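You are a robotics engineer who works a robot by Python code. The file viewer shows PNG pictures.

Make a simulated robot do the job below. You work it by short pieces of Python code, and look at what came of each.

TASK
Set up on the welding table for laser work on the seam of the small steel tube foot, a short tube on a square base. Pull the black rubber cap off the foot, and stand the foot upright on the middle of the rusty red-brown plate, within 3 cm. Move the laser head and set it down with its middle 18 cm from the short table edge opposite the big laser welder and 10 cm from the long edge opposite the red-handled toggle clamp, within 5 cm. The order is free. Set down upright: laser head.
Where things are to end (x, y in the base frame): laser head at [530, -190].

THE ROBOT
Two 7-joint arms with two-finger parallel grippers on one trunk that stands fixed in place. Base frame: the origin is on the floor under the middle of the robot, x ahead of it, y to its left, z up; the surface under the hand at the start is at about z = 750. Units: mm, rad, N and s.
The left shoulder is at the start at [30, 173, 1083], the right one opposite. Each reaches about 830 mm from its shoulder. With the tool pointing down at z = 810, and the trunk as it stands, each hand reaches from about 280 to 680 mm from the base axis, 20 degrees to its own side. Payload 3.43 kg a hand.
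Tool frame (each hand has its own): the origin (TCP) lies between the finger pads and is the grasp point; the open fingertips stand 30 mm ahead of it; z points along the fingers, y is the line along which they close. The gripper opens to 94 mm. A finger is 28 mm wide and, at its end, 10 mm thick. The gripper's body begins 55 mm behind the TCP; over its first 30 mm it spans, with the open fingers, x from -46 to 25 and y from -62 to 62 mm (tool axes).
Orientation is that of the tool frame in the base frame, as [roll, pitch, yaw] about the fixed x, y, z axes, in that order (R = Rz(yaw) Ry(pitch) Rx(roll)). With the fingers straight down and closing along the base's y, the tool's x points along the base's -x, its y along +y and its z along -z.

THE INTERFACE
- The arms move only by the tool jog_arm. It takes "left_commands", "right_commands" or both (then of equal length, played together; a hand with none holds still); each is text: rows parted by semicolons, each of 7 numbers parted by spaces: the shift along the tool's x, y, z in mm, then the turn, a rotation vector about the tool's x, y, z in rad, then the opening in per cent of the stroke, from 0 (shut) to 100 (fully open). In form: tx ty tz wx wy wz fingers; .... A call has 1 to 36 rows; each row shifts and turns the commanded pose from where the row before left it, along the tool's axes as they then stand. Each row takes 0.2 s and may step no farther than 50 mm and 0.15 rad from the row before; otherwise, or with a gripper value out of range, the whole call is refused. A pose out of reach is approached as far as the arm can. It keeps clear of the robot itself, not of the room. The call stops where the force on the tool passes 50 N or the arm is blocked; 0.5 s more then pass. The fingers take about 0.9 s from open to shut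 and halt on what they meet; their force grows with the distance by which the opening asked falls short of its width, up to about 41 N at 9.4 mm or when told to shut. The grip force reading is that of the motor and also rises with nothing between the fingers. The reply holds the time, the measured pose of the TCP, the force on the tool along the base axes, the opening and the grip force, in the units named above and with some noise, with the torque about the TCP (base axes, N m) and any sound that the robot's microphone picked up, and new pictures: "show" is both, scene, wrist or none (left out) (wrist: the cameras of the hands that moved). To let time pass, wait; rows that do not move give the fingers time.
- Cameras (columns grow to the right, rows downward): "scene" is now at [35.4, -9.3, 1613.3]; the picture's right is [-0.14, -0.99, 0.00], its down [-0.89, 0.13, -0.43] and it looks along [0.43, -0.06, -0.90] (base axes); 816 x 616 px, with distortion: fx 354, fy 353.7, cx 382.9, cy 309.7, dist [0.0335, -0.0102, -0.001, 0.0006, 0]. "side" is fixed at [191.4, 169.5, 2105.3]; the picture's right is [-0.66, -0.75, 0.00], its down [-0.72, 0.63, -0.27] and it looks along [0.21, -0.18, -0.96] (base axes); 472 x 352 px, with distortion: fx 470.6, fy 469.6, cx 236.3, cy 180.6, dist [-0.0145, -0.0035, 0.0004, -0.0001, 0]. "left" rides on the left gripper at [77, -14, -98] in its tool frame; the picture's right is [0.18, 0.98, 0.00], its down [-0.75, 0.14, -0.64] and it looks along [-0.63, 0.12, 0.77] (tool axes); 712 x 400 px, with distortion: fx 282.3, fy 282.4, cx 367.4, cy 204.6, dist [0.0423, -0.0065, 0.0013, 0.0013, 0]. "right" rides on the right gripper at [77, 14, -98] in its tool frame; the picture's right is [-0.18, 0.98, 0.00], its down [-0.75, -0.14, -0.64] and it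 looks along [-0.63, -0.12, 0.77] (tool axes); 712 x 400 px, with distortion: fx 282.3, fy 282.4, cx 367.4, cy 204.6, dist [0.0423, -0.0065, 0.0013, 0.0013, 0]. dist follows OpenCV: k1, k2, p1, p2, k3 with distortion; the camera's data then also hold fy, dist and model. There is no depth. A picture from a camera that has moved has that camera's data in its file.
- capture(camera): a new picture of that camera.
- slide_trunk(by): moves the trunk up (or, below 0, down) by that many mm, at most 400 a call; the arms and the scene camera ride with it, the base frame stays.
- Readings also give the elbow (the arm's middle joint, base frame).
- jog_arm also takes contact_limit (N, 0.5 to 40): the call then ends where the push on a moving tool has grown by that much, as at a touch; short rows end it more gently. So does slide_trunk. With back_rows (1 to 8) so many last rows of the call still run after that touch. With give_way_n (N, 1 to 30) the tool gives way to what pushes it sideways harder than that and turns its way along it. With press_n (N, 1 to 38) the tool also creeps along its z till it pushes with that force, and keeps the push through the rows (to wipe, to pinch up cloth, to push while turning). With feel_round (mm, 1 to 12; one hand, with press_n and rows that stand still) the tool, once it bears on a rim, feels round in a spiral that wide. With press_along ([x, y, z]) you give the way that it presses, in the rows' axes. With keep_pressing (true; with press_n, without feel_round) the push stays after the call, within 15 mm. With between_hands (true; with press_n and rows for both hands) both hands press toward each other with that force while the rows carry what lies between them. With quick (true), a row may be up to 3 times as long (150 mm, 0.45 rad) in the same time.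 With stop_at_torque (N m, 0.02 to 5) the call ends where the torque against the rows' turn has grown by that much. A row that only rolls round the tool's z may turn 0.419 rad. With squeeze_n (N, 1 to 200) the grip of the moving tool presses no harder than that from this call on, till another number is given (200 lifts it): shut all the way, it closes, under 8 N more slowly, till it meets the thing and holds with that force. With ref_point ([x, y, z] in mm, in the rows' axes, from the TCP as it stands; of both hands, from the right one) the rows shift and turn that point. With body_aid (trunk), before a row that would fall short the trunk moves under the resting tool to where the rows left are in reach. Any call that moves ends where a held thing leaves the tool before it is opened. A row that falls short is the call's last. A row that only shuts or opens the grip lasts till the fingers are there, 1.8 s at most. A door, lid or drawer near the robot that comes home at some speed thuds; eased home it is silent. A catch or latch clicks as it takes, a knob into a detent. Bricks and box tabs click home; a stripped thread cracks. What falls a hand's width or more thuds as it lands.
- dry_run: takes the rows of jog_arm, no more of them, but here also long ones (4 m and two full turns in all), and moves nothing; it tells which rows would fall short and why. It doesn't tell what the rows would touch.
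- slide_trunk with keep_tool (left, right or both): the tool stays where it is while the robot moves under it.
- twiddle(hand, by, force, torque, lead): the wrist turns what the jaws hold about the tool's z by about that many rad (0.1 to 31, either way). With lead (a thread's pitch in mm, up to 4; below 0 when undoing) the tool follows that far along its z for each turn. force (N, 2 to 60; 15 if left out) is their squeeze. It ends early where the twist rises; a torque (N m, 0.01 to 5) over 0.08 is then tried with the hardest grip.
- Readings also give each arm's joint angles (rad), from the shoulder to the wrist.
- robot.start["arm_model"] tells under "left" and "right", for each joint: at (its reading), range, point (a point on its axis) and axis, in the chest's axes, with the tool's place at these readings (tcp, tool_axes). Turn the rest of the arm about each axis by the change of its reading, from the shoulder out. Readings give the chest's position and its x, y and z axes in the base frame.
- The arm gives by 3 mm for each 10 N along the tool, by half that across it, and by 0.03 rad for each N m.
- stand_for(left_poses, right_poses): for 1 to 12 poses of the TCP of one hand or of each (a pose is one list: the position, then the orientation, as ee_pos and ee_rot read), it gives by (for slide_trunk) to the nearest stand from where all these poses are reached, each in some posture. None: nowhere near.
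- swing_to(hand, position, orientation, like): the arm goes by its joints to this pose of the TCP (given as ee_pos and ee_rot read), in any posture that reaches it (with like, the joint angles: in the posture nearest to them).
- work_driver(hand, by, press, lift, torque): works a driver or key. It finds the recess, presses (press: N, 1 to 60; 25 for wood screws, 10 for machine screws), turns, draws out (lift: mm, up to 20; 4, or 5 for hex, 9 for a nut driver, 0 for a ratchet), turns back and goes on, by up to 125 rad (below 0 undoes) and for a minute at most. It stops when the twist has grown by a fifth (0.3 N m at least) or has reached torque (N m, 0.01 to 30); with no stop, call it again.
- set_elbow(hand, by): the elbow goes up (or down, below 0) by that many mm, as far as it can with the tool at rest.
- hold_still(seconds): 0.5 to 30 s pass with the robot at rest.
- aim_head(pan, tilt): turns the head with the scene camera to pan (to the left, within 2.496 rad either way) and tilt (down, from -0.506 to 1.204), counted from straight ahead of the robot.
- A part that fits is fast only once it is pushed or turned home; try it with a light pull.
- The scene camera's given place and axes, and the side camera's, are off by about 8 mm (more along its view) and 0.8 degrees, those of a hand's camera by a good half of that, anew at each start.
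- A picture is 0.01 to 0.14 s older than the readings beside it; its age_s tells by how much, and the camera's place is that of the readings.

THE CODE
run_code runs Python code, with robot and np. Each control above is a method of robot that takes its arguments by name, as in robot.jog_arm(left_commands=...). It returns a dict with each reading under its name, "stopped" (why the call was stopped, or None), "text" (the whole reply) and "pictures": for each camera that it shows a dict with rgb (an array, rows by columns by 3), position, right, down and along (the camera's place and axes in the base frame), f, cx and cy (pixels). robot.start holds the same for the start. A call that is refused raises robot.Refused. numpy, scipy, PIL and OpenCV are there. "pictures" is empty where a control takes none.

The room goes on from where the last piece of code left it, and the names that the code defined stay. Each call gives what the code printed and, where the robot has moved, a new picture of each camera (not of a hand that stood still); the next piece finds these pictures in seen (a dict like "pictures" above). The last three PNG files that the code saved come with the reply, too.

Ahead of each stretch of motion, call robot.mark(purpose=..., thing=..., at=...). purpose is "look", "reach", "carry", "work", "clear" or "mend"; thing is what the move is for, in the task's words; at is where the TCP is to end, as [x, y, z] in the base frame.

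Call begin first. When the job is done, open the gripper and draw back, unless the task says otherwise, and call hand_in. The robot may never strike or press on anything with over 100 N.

Request:
begin()

```text
The code runs in /workdir/runs/start0.
time_s: 0.0
left_ee_pos: [503.6, 200.9, 1108.1]
left_ee_rot: [3.141, 0.0, -3.141]
left_wrist_force: [-0.7, 0.5, -0.2]
left_moment: [-0.03, 0.02, 0.02]
left_width: 94.2
left_grip_force: 0.0
left_joint angles: [-0.154, 0.478, -0.063, 1.363, -0.328, 1.347, 0.176]
left_elbow: [209.2, 241.8, 1345.6]
right_ee_pos: [535.8, -211.5, 1048.3]
right_ee_rot: [-3.141, 0.0, 3.141]
right_wrist_force: [0.4, 0.0, -0.8]
right_moment: [0.0, -0.01, 0.02]
right_width: 94.1
right_grip_force: 0.1
right_joint angles: [-0.127, 0.616, -0.133, 1.314, -0.29, 1.236, 0.117]
right_elbow: [244.1, -234.7, 1321.1]
trunk travel left (down, up): [-200.0, 210.0]
chest position: [-1.2, 0.7, 1083.4]
chest axes: [[1.0, 0.0, 0.0], [0.0, 1.0, 0.0], [0.0, 0.0, 1.0]]
head pan, tilt: [-0.141, 1.122]
at 0 s; pictures: scene, right, left, side
```

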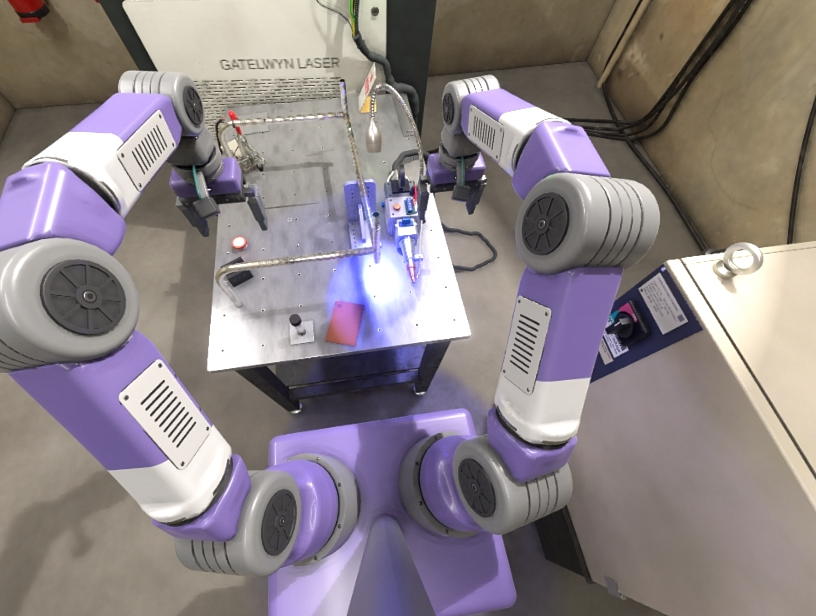

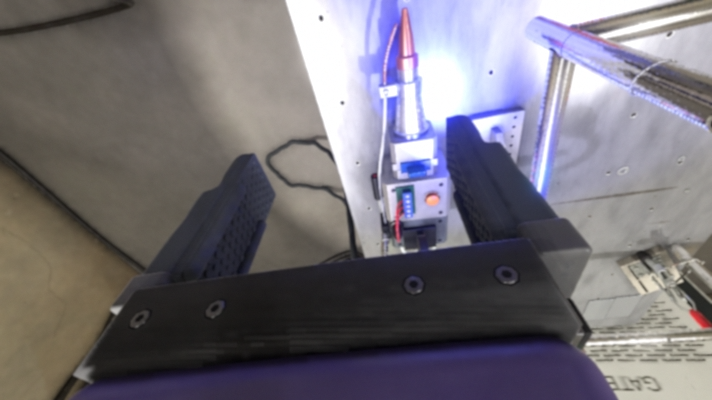

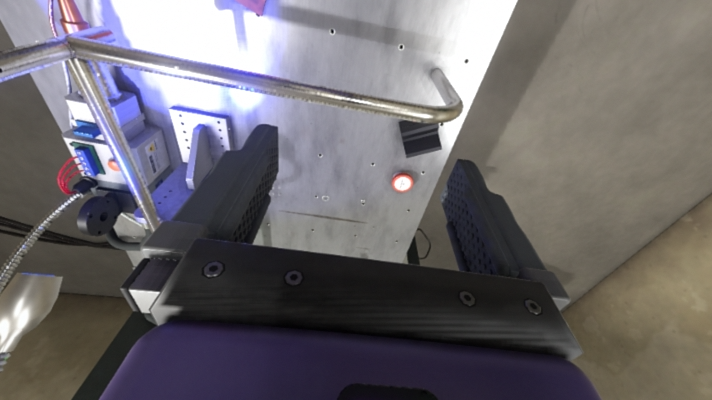

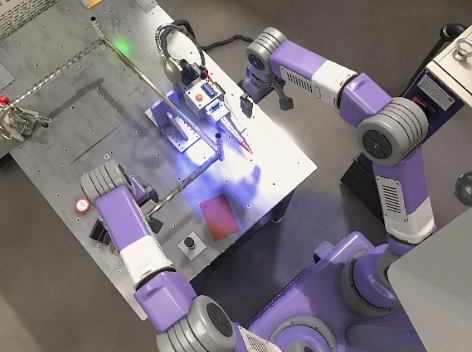

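```python
import cv2, numpy as np
from PIL import Image
S=robot.start
print(S.keys())
for k,p in S['pictures'].items():
    print(k,{a:(b if a!='rgb' else b.shape) for a,b in p.items()})
def crop(p,x0,y0,x1,y1,s,name):
    im=p['rgb'][y0:y1,x0:x1]
    im=cv2.resize(im,None,fx=s,fy=s,interpolation=cv2.INTER_CUBIC)
    Image.fromarray(im).save(name)
crop(S['pictures']['scene'],190,60,490,390,4,'a.png')
crop(S['pictures']['side'],0,0,330,330,4,'b.png')
crop(S['pictures']['right'],280,0,600,280,4,'c.png')
```

```text
dict_keys(['stopped', 'text', 'time_s', 'left_ee_pos', 'left_ee_rot', 'left_wrist_force', 'left_moment', 'left_width', 'left_grip_force', 'left_joint angles', 'left_elbow', 'right_ee_pos', 'right_ee_rot', 'right_wrist_force', 'right_moment', 'right_width', 'right_grip_force', 'right_joint angles', 'right_elbow', 'trunk travel left (down, up)', 'chest position', 'chest axes', 'head pan, tilt', 'pictures', 'arm_model'])
scene {'position': array([  35.4,   -9.3, 1613.3]), 'right': array([-0.1402, -0.9901,  0.    ]), 'down': array([-0.8925,  0.1264, -0.433 ]), 'along': array([ 0.4287, -0.0607, -0.9014]), 'f': 354.0, 'cx': 382.9, 'cy': 309.7, 'fy': 353.7, 'dist': array([ 0.0335, -0.0102, -0.001 ,  0.0006,  0.    ]), 'model': 'radial', 'age_s': 0.024, 'rgb': (616, 816, 3)}
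right {'position': array([ 457.7, -197.2, 1145.6]), 'right': array([0.1837, 0.983 , 0.    ]), 'down': array([ 0.7535, -0.1409,  0.6423]), 'along': array([ 0.6314, -0.1179, -0.7665]), 'f': 282.3, 'cx': 367.4, 'cy': 204.6, 'fy': 282.4, 'dist': array([ 0.0423, -0.0065,  0.0013,  0.0013,  0.    ]), 'model': 'radial', 'age_s': 0.03, 'rgb': (400, 712, 3)}
left {'position': array([ 425.2,  187. , 1206.2]), 'right': array([-1.851e-01,  9.827e-01, -1.000e-04]), 'down': array([0.7535, 0.142 , 0.6419]), 'along': array([ 0.6307,  0.1188, -0.7668]), 'f': 282.3, 'cx': 367.4, 'cy': 204.6, 'fy': 282.4, 'dist': array([ 0.0423, -0.0065,  0.0013,  0.0013,  0.    ]), 'model': 'radial', 'age_s': 0.033, 'rgb': (400, 712, 3)}
side {'position': array([ 191.4,  169.5, 2105.3]), 'right': array([-0.6578, -0.7532,  0.    ]), 'down': array([-0.7243,  0.6326, -0.2743]), 'along': array([ 0.2066, -0.1805, -0.9616]), 'f': 470.6, 'cx': 236.3, 'cy': 180.6, 'fy': 469.6, 'dist': array([-0.0145, -0.0035,  0.0004, -0.0001,  0.    ]), 'model': 'radial', 'age_s': 0.078, 'rgb': (352, 472, 3)}
at 0 s; pictures: a.png, b.png, c.png
```

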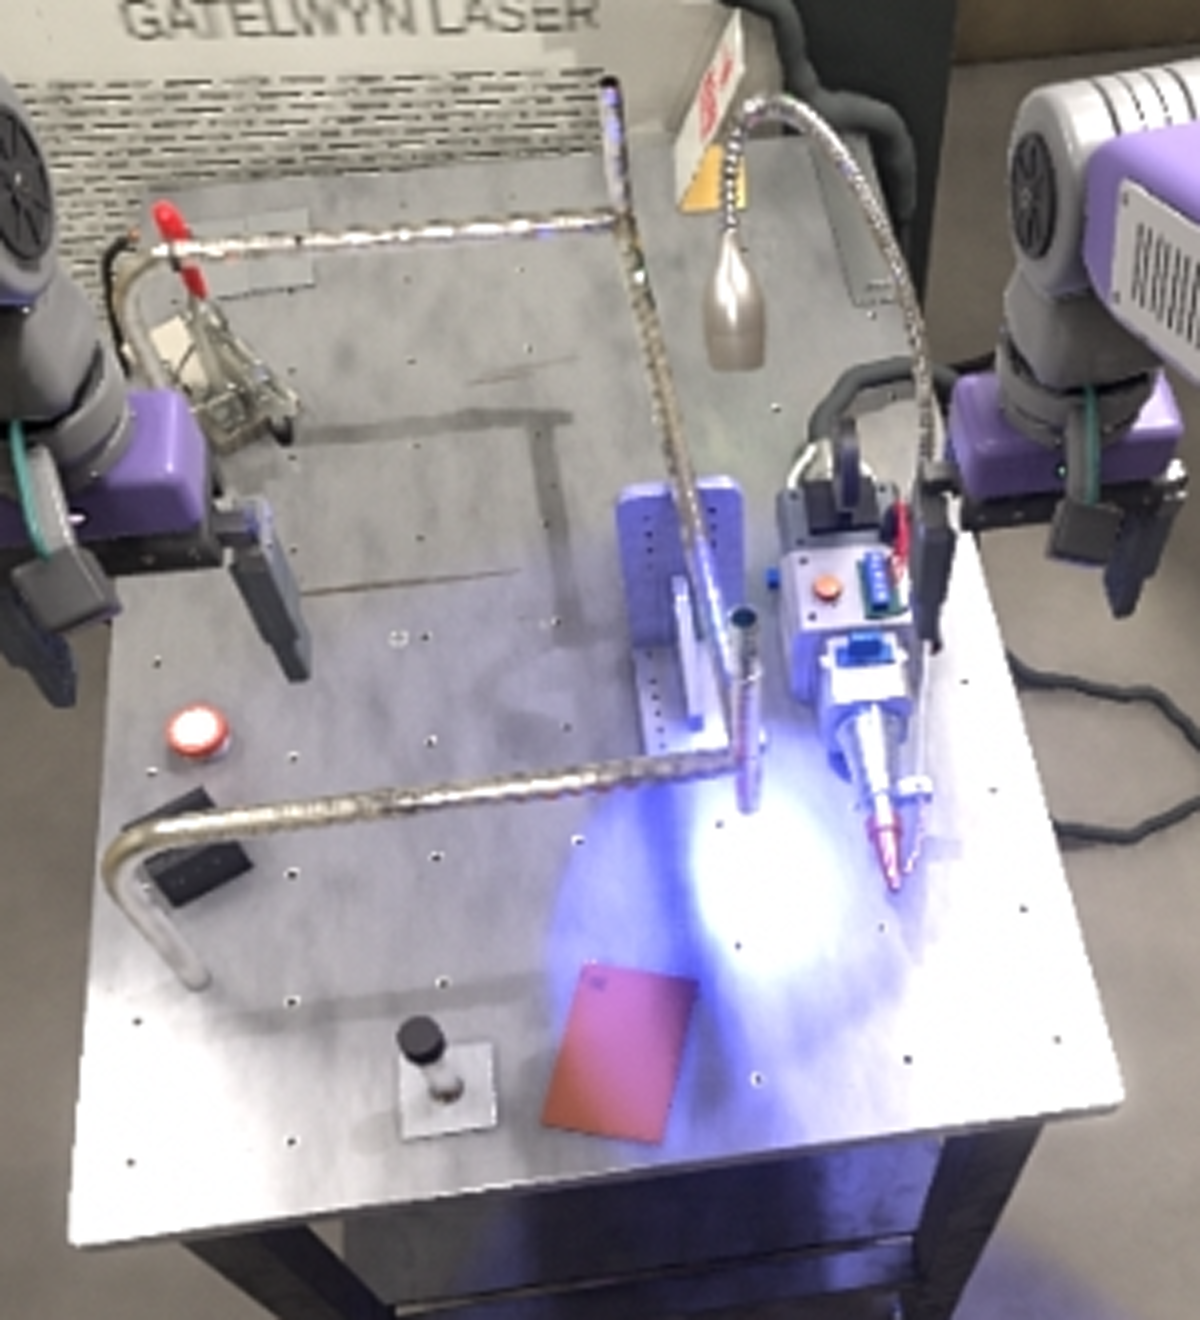

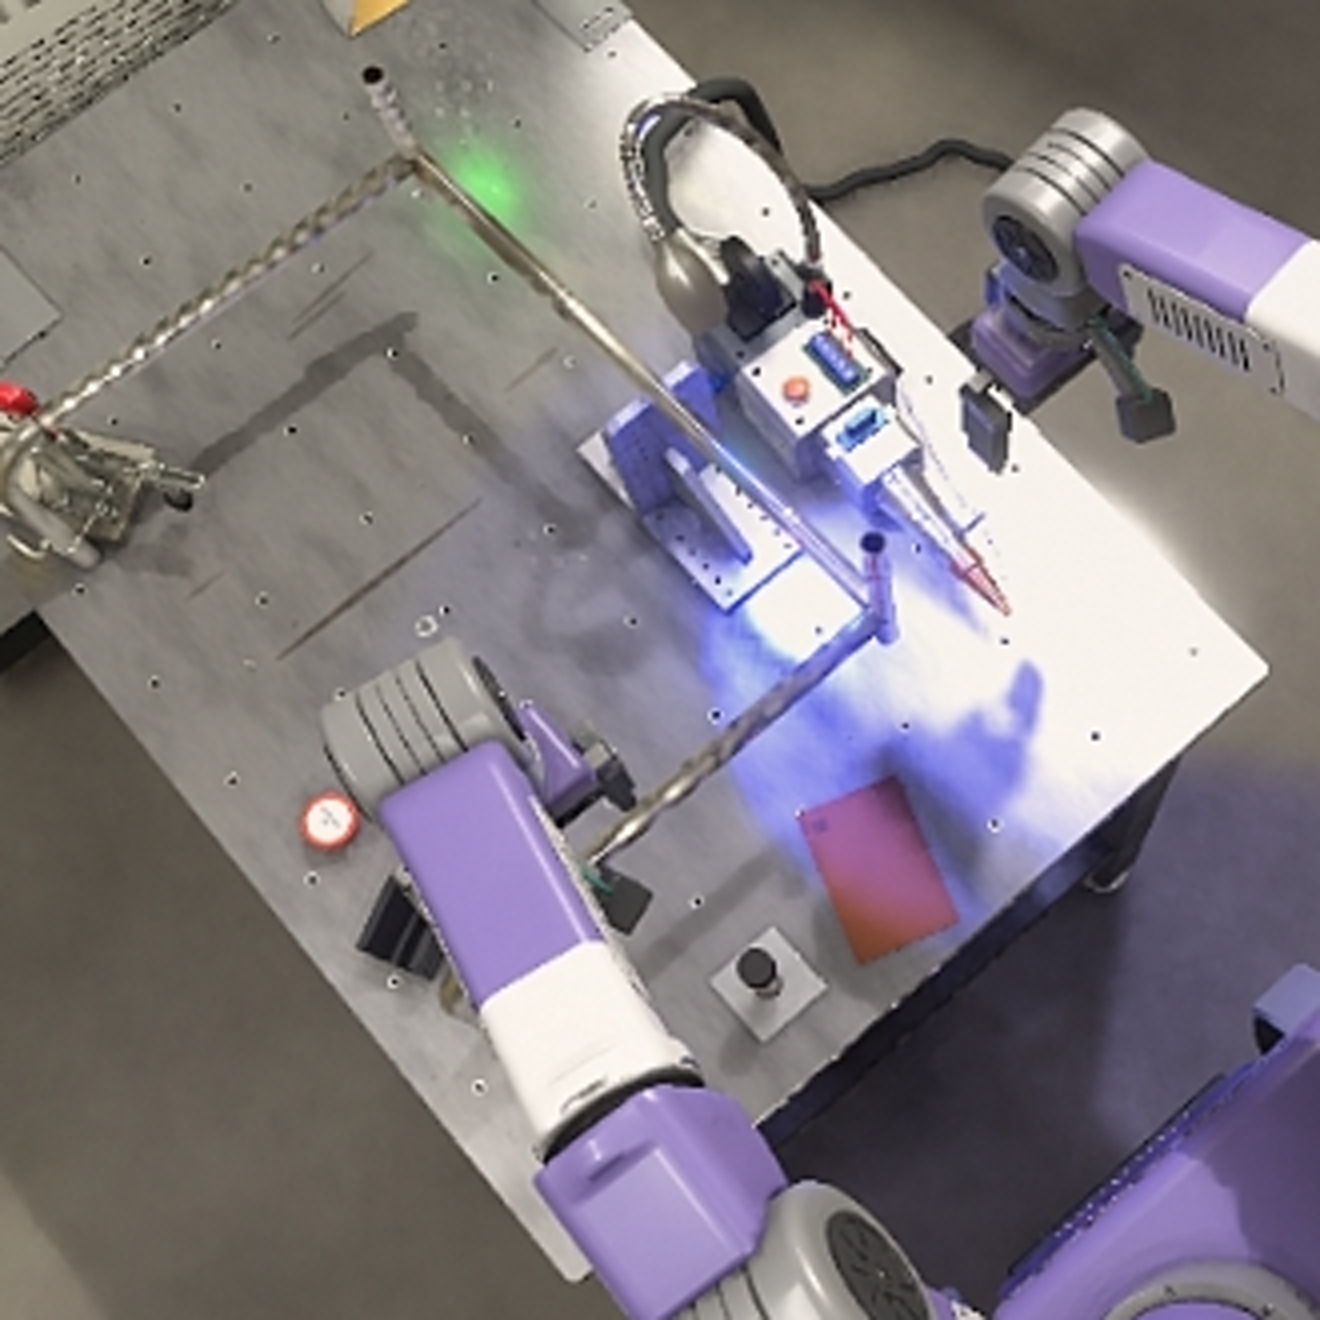

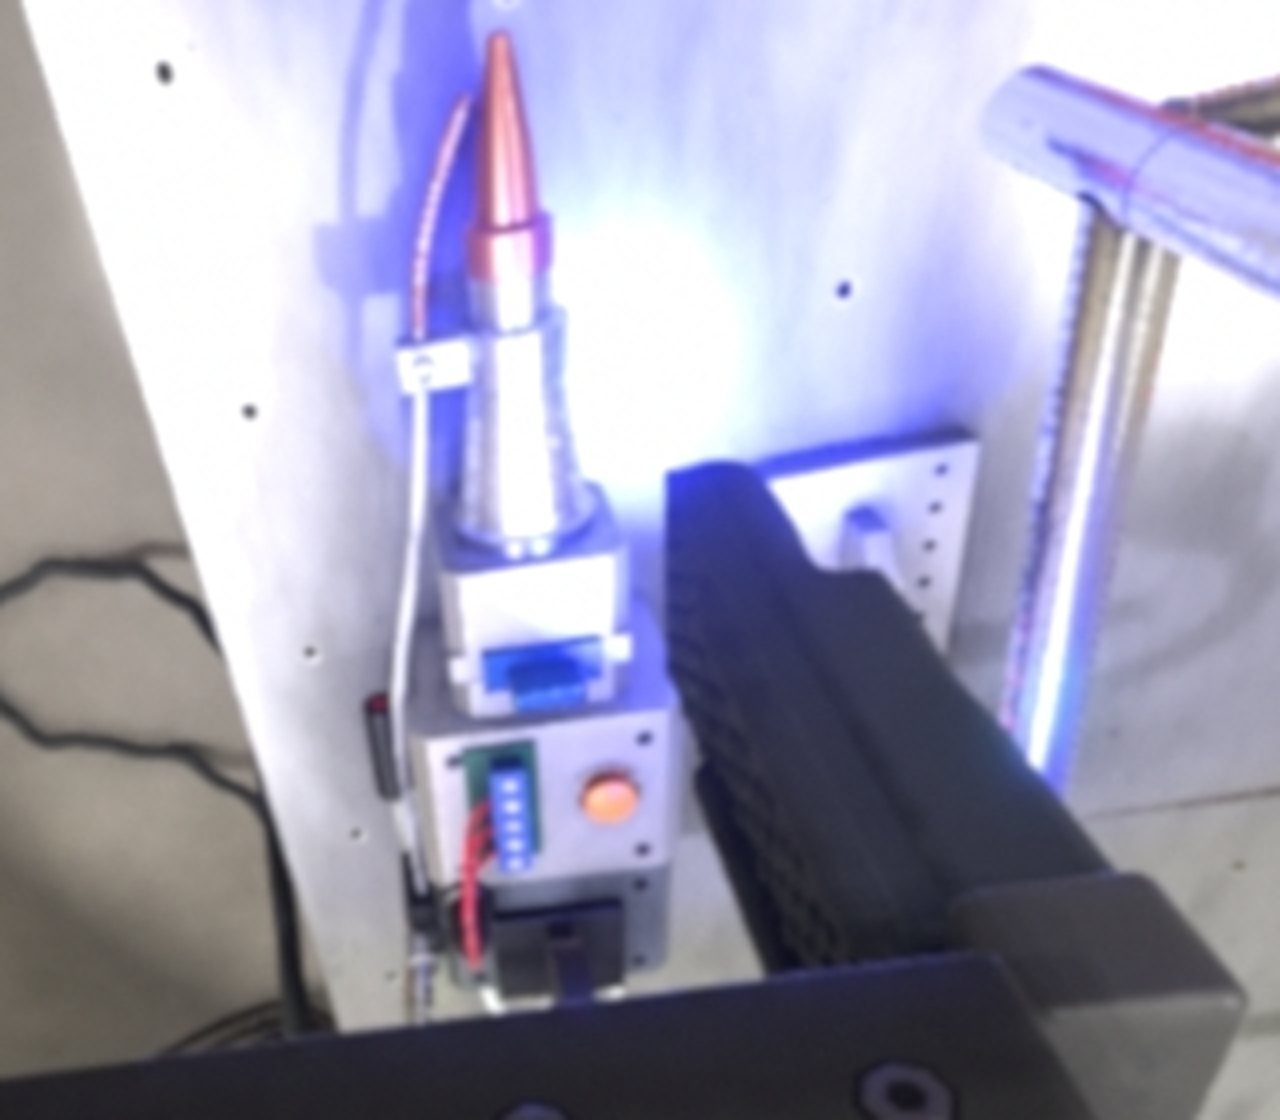

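```python
from scipy.spatial.transform import Rotation as Rot
def K(p): return np.array([[p['f'],0,p['cx']],[0,p.get('fy',p['f']),p['cy']],[0,0,1.]])
def RC(p): return np.array([p['right'],p['down'],p['along']]).T
def ray(p,u,v):
    n=cv2.undistortPoints(np.array([[[u,v]]],float),K(p),np.array(p['dist']))[0,0]
    d=RC(p)@np.array([n[0],n[1],1]); return np.array(p['position']),d/np.linalg.norm(d)
def onz(p,u,v,z):
    o,d=ray(p,u,v); return o+d*(z-o[2])/d[2]
def proj(p,X):
    X=np.atleast_2d(X).astype(float)
    Y=(X-p['position'])@RC(p)
    return cv2.projectPoints(Y,np.zeros(3),np.zeros(3),K(p),np.array(p['dist']))[0][:,0]
def tri(*obs):
    A=np.zeros((3,3));b=np.zeros(3);rs=[]
    for p,u,v in obs:
        o,d=ray(p,u,v);M=np.eye(3)-np.outer(d,d);A+=M;b+=M@o;rs.append((o,M))
    X=np.linalg.solve(A,b)
    return X.round(1),[round(float(np.linalg.norm(M@(X-o))),1) for o,M in rs]
P0=S['pictures']
sc,sd,r0,l0=P0['scene'],P0['side'],P0['right'],P0['left']
def A(x,y): return (sc,190+(x+.5)/4-.5,60+(y+.5)/4-.5)
def B(x,y): return (sd,(x+.5)/4-.5,(y+.5)/4-.5)
def C(x,y): return (r0,280+(x+.5)/4-.5,(y+.5)/4-.5)
print('corner near right',tri(A(1124,1100),B(1270,668)))
print('corner near left',tri(A(70,1243),B(570,1283)))
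print('plate',tri(A(585,963),B(797,817)),tri(A(697,980),B(895,775)),tri(A(660,1143),B(958,920)),tri(A(542,1125),B(862,963)))
print('cap',tri(A(421,1037),B(757,966)))
print('base',tri(A(494,1043),B(773,926)),tri(A(497,1127),B(826,987)),tri(A(402,1138),B(764,1040)))
print('tip',tri(A(897,888),B(1008,612),C(499,33)))
print('button',tri(A(827,587),B(795,388),C(610,797)))
print('post top',tri(A(743,617),B(873,542)))
print('post bottom',tri(A(748,808),B(888,638)))
print('far post top',tri(A(610,82),B(373,74)))
print('junction',tri(A(743,762),B(880,612)))
print('far junction',tri(A(622,215),B(412,160)))
print('red disc',tri(A(197,730),B(328,820)))
crop(l0,0,0,360,400,3,'a.png')
crop(l0,300,0,600,260,4,'b.png')
crop(sc,350,70,450,295,6,'c.png')
```

```text
corner near right (array([ 359.2, -305.2,  706.8]), [7.1, 7.1])
corner near left (array([343.6, 379. , 760.2]), [7.3, 7.3])
plate (array([499.2,  50.9, 744. ]), [6.8, 6.8]) (array([476.6, -24.7, 741.2]), [7.2, 7.2]) (array([361.6,  12.8, 744.8]), [7.9, 7.9]) (array([381.6,  86.6, 754.4]), [8.2, 8.2])
cap (array([415.7, 145.9, 835. ]), [7.2, 7.2])
base (array([447.1, 116.3, 745.8]), [6.9, 6.9]) (array([386.3, 116.6, 749.2]), [7.8, 7.8]) (array([383.8, 174.8, 760.2]), [8.7, 8.7])
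tip (array([ 503.5, -164.9,  785.3]), [5.6, 7.7, 4.5])
button (array([ 737.1, -152.4,  818.3]), [4.7, 6.9, 2.8])
post top (array([ 537.3,  -69.1, 1031. ]), [5.3, 5.3])
post bottom (array([529.9, -68.4, 863. ]), [5.7, 5.7])
far post top (array([1025.9,  -41.5, 1006.4]), [4.4, 4.4])
junction (array([535.8, -67.4, 905. ]), [6.4, 6.4])
far junction (array([1018.3,  -39. ,  915.9]), [3.2, 3.2])
red disc (array([716.9, 312. , 766.4]), [6.9, 6.9])
at 0 s; pictures: a.png, b.png, c.png
```

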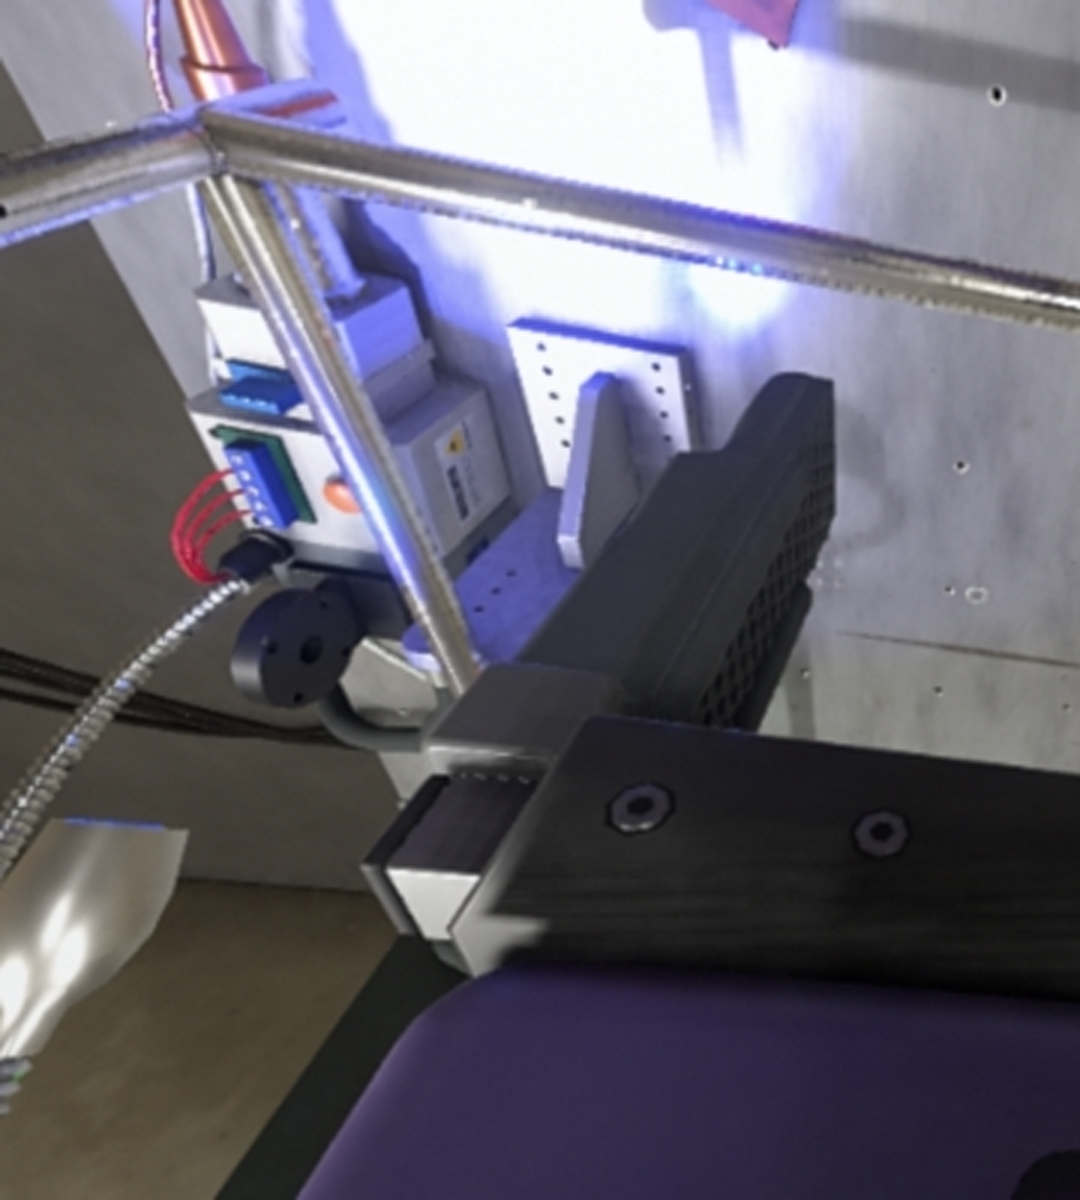

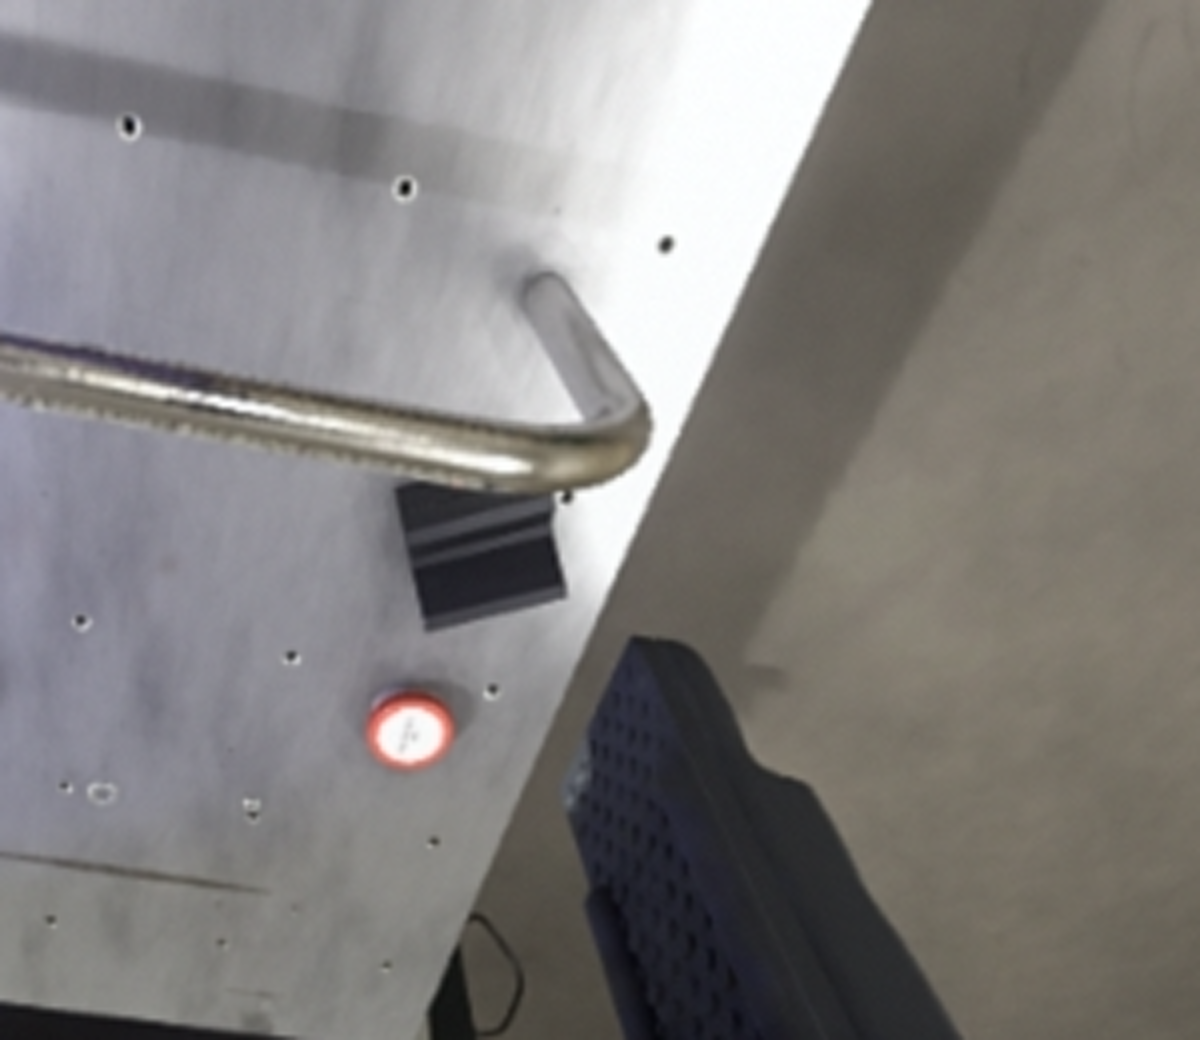

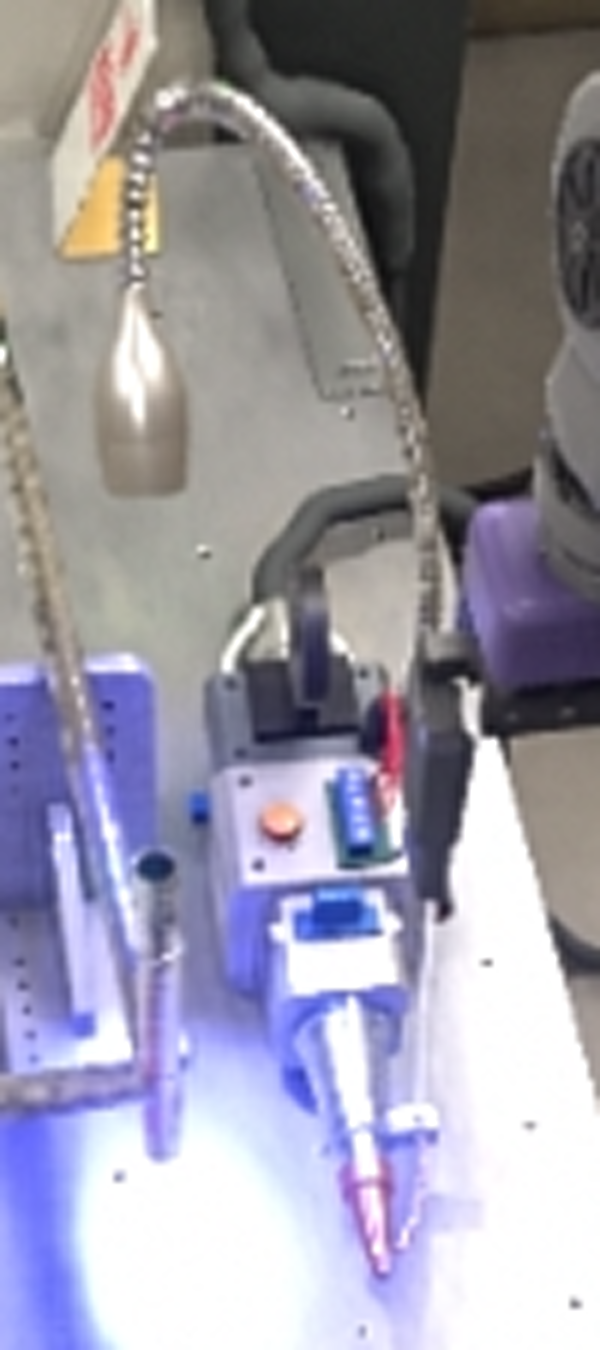

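```python
def avg(cam,n=6):
    ps=[robot.capture(camera=cam) for _ in range(n)]
    ps=[q['pictures'][cam] if 'pictures' in q else q for q in ps]
    p=dict(ps[-1]); p['rgb']=np.mean([q['rgb'].astype(float) for q in ps],0).round().astype(np.uint8)
    p['position']=np.mean([q['position'] for q in ps],0)
    return p
sc,sd,r0,l0=[avg(c) for c in ('scene','side','right','left')]
def ortho(p,z,x0,x1,y0,y1,s):
    xs=np.arange(x1,x0,-1/s); ys=np.arange(y1,y0,-1/s)
    X,Y=np.meshgrid(xs,ys,indexing='ij')
    pts=np.stack([X.ravel(),Y.ravel(),np.full(X.size,z)],1)
    Yc=(pts-p['position'])@RC(p)
    x=Yc[:,0]/Yc[:,2];y=Yc[:,1]/Yc[:,2];r2=x*x+y*y;k1,k2,p1,p2,k3=p['dist']
    g=1+k1*r2+k2*r2*r2
    u=(x*g+2*p1*x*y+p2*(r2+2*x*x))*p['f']+p['cx'];v=(y*g+p1*(r2+2*y*y)+2*p2*x*y)*p['fy']+p['cy']
    u[(Yc[:,2]<0)|(r2>3)]=-10
    return cv2.remap(p['rgb'],u.reshape(X.shape).astype('f4'),v.reshape(X.shape).astype('f4'),cv2.INTER_CUBIC)
def grid(im,x0,x1,y0,y1,s,step=100):
    im=im.copy()
    for x in range(int(np.ceil(x0/step))*step,x1,step):
        r=int((x1-x)*s);cv2.line(im,(0,r),(12,r),(255,255,0),1);cv2.putText(im,str(x),(14,r+4),0,.4,(255,0,0),1)
    for y in range(int(np.ceil(y0/step))*step,y1,step):
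        c=int((y1-y)*s);cv2.line(im,(c,0),(c,12),(255,255,0),1);cv2.putText(im,str(y),(c-12,24),0,.4,(255,0,0),1)
    return im
o=[grid(ortho(p,750,300,1200,-350,450,1),300,1200,-350,450,1) for p in (sc,sd,r0,l0)]
Image.fromarray(np.hstack(o[:2])).save('a.png');Image.fromarray(np.hstack(o[2:])).save('b.png')
```

```text
at 0 s; pictures: a.png, b.png
```

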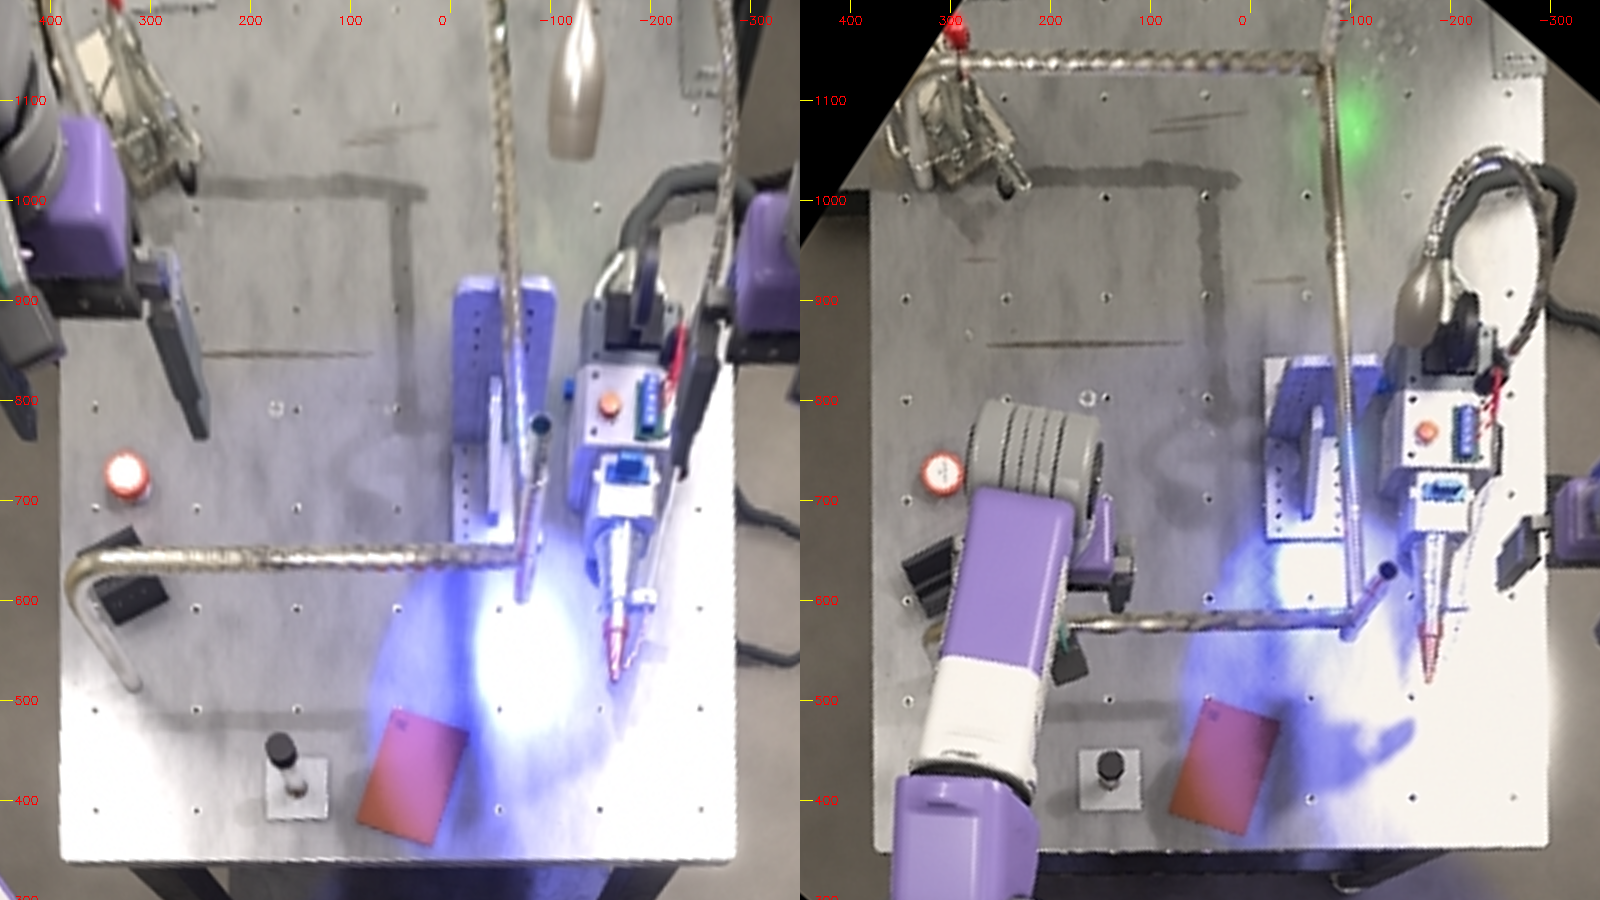

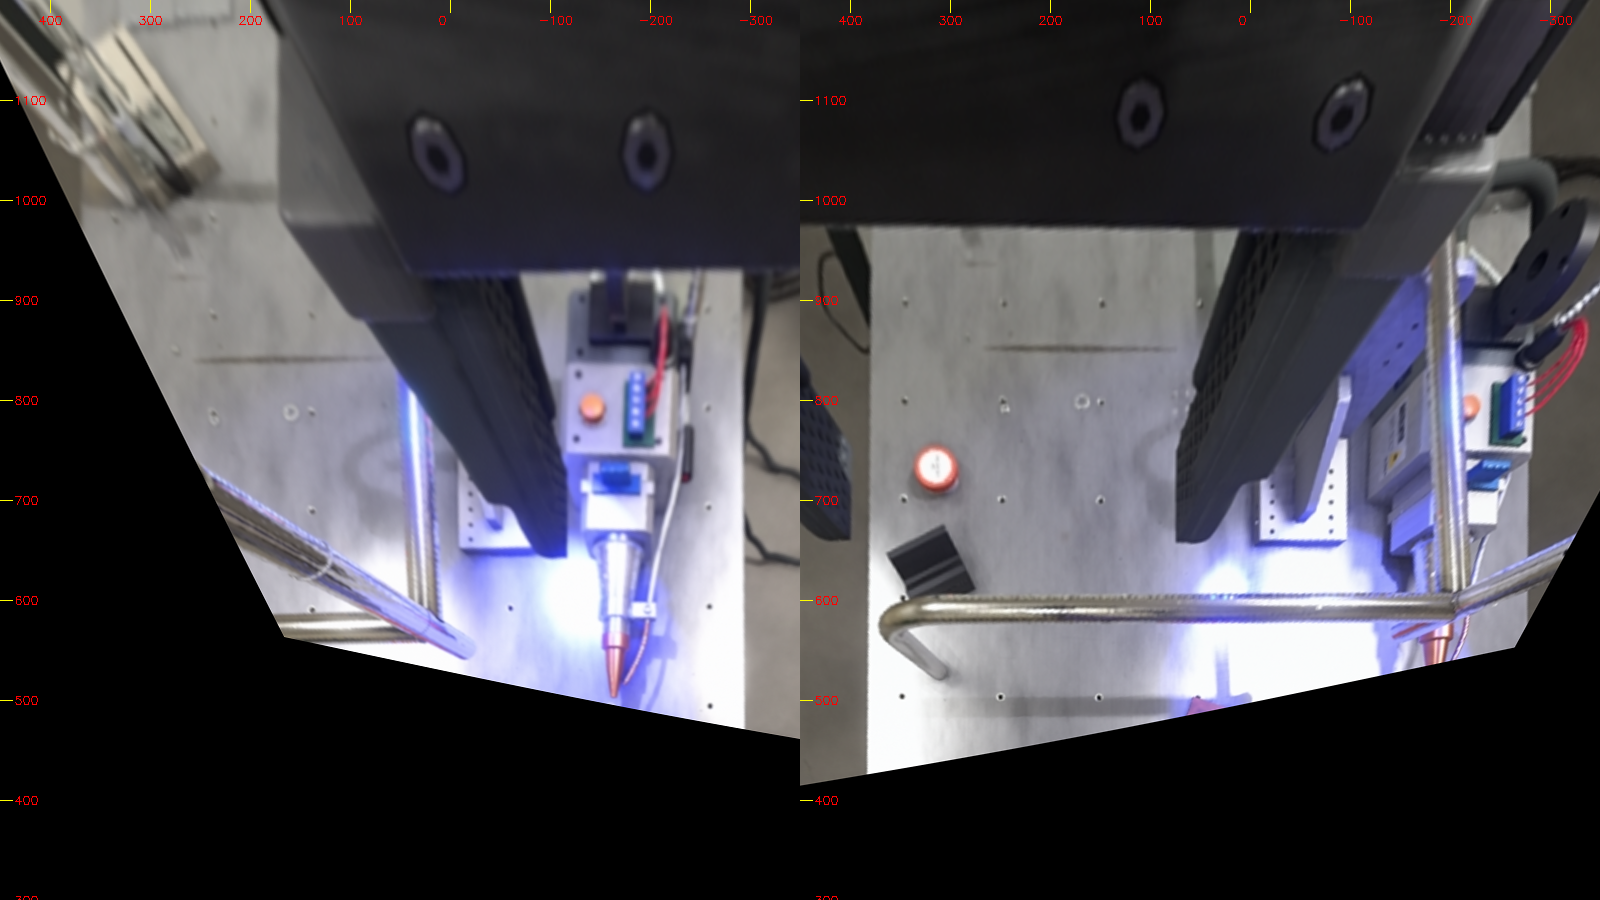

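```python
from scipy.optimize import least_squares
from scipy import ndimage as ndi
def O(p,c,r): # ortho pixel -> image px
    return proj(p,[1200-r,450-c,750])[0]
def refine(p,uv,w=3):
    g=p['rgb'].astype(float).mean(2)
    d=ndi.gaussian_filter(g,2.0)-ndi.gaussian_filter(g,0.7)
    u,v=int(round(uv[0])),int(round(uv[1]))
    s=d[v-w:v+w+1,u-w:u+w+1];a,b=np.unravel_index(s.argmax(),s.shape);v+=a-w;u+=b-w
    s=np.clip(d[v-1:v+2,u-1:u+2],0,None)
    return np.array([u+(s.sum(0)@[-1,0,1])/s.sum(),v+(s.sum(1)@[-1,0,1])/s.sum()]),d[v,u]
H={'scene':[(96,809),(196,809),(499,809),(600,809),(701,809),(96,709),(196,709),(297,709),(499,709),(701,709),(196,608),(297,608),(398,608),(701,608),(96,508),(196,508),(297,508),(95,408),(297,409),(297,309),(196,309),(597,208),(297,109),(398,109)],
'side':[(108,702),(309,700),(511,699),(511,799),(612,798),(713,797),(107,600),(409,598),(106,500),(408,499),(106,398),(106,297),(206,297),(306,297),(105,197),(305,196),(406,196),(506,196),(205,97),(305,97),(608,96)],
'right':[(710,706),(709,606),(709,507),(708,408),(510,608),(312,610),(312,511),(312,413),(311,315),(214,315)],
'left':[(102,696),(200,697),(299,697),(103,598),(104,499),(202,499),(300,500),(105,401),(203,401),(301,402),(105,303),(204,303),(302,303)]}
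cams={'scene':sc,'side':sd,'right':r0,'left':l0}
obs=[]
for k,L in H.items():
    for c,r in L:
        uv,q=refine(cams[k],O(cams[k],c,r),2)
        i=round((1200-r-400)/100);j=round((450-c-45)/100)
        obs.append((k,i,j,uv))
def adj(p,d):
    q=dict(p);R=Rot.from_rotvec(d[3:6]).as_matrix()
    Rc=RC(p)
    q['position']=np.array(p['position'])+Rc@d[:3]
    R2=Rc@R
    q['right'],q['down'],q['along']=R2.T
    return q
names=list(cams)
sig={'scene':[4,4,8,.008,.008,.008],'side':[4,4,8,.008,.008,.008],'right':[2.5,2.5,4,.005,.005,.005],'left':[2.5,2.5,4,.005,.005,.005]}
def hole(g,i,j):
    c,s=np.cos(g[3]),np.sin(g[3]);return np.array([g[0]+g[4]*(c*i-s*j),g[1]+g[4]*(s*i+c*j),g[2]])
def res(x):
    g=x[:5];r=[]
    cs={k:adj(cams[k],x[5+6*n:11+6*n]) for n,k in enumerate(names)}
    for k,i,j,uv in obs: r+=list((proj(cs[k],hole(g,i,j))[0]-uv)/.3)
    for n,k in enumerate(names): r+=list(x[5+6*n:11+6*n]/sig[k])
    r+=[(g[2]-750)/5,(g[4]-100)/.2]
    return np.array(r)
x0=np.r_[400,45,750,0,100,np.zeros(24)]
f=least_squares(res,x0,loss='soft_l1',x_scale='jac')
print(f.x[:5]);print(f.x[5:].reshape(4,6).round(4));print(np.abs(f.fun[:2*len(obs)]*.3).mean(),np.abs(f.fun[:2*len(obs)]*.3).max())
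D={k:f.x[5+6*n:11+6*n] for n,k in enumerate(names)};G=f.x[:5]
raw=dict(cams)
sc,sd,r0,l0=[adj(cams[k],D[k]) for k in names]
def L1(x,y): return (l0,(x+.5)/3-.5,(y+.5)/3-.5)
def L2(x,y): return (l0,300+(x+.5)/4-.5,(y+.5)/4-.5)
print('corner near right',tri(A(1124,1100),B(1270,668)))
print('corner near left',tri(A(70,1243),B(570,1283)))
print('plate',tri(A(585,963),B(797,817),L1(783,46)),tri(A(697,980),B(895,775)),tri(A(660,1143),B(958,920)),tri(A(542,1125),B(862,963)))
print('cap',tri(A(421,1037),B(757,966)))
print('base',tri(A(494,1043),B(773,926)),tri(A(497,1127),B(826,987)),tri(A(402,1138),B(764,1040)))
print('tip',tri(A(897,888),B(1008,612),C(499,33)))
print('button',tri(A(827,587),B(795,388),C(610,797)))
print('post top',tri(A(743,617),B(873,542)))
print('post bottom',tri(A(748,808),B(888,638),C(1010,105)))
print('far post top',tri(A(610,82),B(373,74)))
print('junction',tri(A(743,762),B(880,612),L1(210,140)))
print('far junction',tri(A(622,215),B(412,160)))
print('red disc',tri(A(197,730),B(328,820),L2(410,733)))
print('leg foot',tri(A(198,980),L2(545,290)))
print('bend',tri(A(135,838),L2(570,460)))
```

```text
[ 3.99939772e+02  4.70421739e+01  7.48985978e+02 -1.31234029e-03
  1.00097117e+02]
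[[ 4.24500e-01 -5.43800e-01  1.19356e+01  8.40000e-03  2.60000e-03
   4.20000e-03]
 [ 2.09980e+00  5.46620e+00  6.72480e+00 -8.00000e-04 -4.70000e-03
   1.01000e-02]
 [ 5.22900e+00  1.56450e+00  7.33300e-01 -6.70000e-03 -1.20000e-03
   1.09000e-02]
 [-2.46820e+00 -2.37100e-01 -8.62450e+00 -2.50000e-03  2.80000e-03
  -6.90000e-03]]
0.18431316481428422 0.7518965443594681
corner near right (array([ 351.8, -287.2,  747.7]), [0.6, 0.6])
corner near left (array([354.4, 383.1, 744.2]), [0.6, 0.6])
plate (array([500.7,  51.4, 750.6]), [0.8, 1.1, 0.4]) (array([476. , -22.5, 752.5]), [0.5, 0.5]) (array([364.5,  14.8, 750.4]), [0.2, 0.2]) (array([386.3,  87.6, 754.5]), [0.1, 0.1])
cap (array([420.6, 146.2, 833. ]), [0.5, 0.5])
base (array([451.4, 116.7, 746.8]), [1.1, 1.1]) (array([391.6, 117.5, 747.6]), [0.3, 0.3]) (array([390.7, 175.8, 754.6]), [0.6, 0.6])
tip (array([ 504.5, -160.6,  792.6]), [1.2, 1.2, 0.5])
button (array([ 728.6, -149.4,  834.4]), [0.5, 0.3, 0.5])
post top (array([ 532.4,  -67. , 1038.8]), [0.3, 0.3])
post bottom (array([527.6, -66.3, 871.6]), [1.0, 1.2, 0.4])
far post top (array([1016. ,  -43.4, 1014.4]), [0.4, 0.4])
junction (array([529.1, -64.5, 922.3]), [1.7, 1.0, 1.5])
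far junction (array([1008.3,  -40.6,  926.2]), [2.0, 2.0])
red disc (array([722.7, 310.1, 765. ]), [0.6, 0.2, 0.3])
leg foot (array([521.6, 306.4, 757.3]), [0.3, 0.3])
bend (array([522.3, 281.5, 924.6]), [0.8, 0.8])
at 0 s; pictures: none, as the robot has not moved
```

```python
def cropg(p,x0,y0,x1,y1,s,name=None,gamma=1.0,step=10,pts=None):
    im=p['rgb'][y0:y1,x0:x1]
    im=(255*(im/255.)**gamma).astype(np.uint8)
    im=cv2.resize(im,None,fx=s,fy=s,interpolation=cv2.INTER_CUBIC)
    for u in range((x0//step+1)*step,x1,step):
        c=int((u-x0+.5)*s);cv2.line(im,(c,0),(c,8),(255,255,0),1);cv2.putText(im,str(u),(c-12,20),0,.4,(255,0,0),1)
    for v in range((y0//step+1)*step,y1,step):
        c=int((v-y0+.5)*s);cv2.line(im,(0,c),(8,c),(255,255,0),1);cv2.putText(im,str(v),(10,c+4),0,.4,(255,0,0),1)
    if pts is not None:
        for u,v in proj(p,pts): cv2.circle(im,(int((u-x0+.5)*s),int((v-y0+.5)*s)),3,(0,255,0),-1)
    if name: Image.fromarray(im).save(name)
    return im
cropg(sc,360,140,450,240,12,'a.png',.8)
cropg(sd,145,10,255,130,10,'b.png',.8)
cropg(l0,40,80,200,270,7,'c.png',.7)
```

```text
at 0 s; pictures: a.png, b.png, c.png
```

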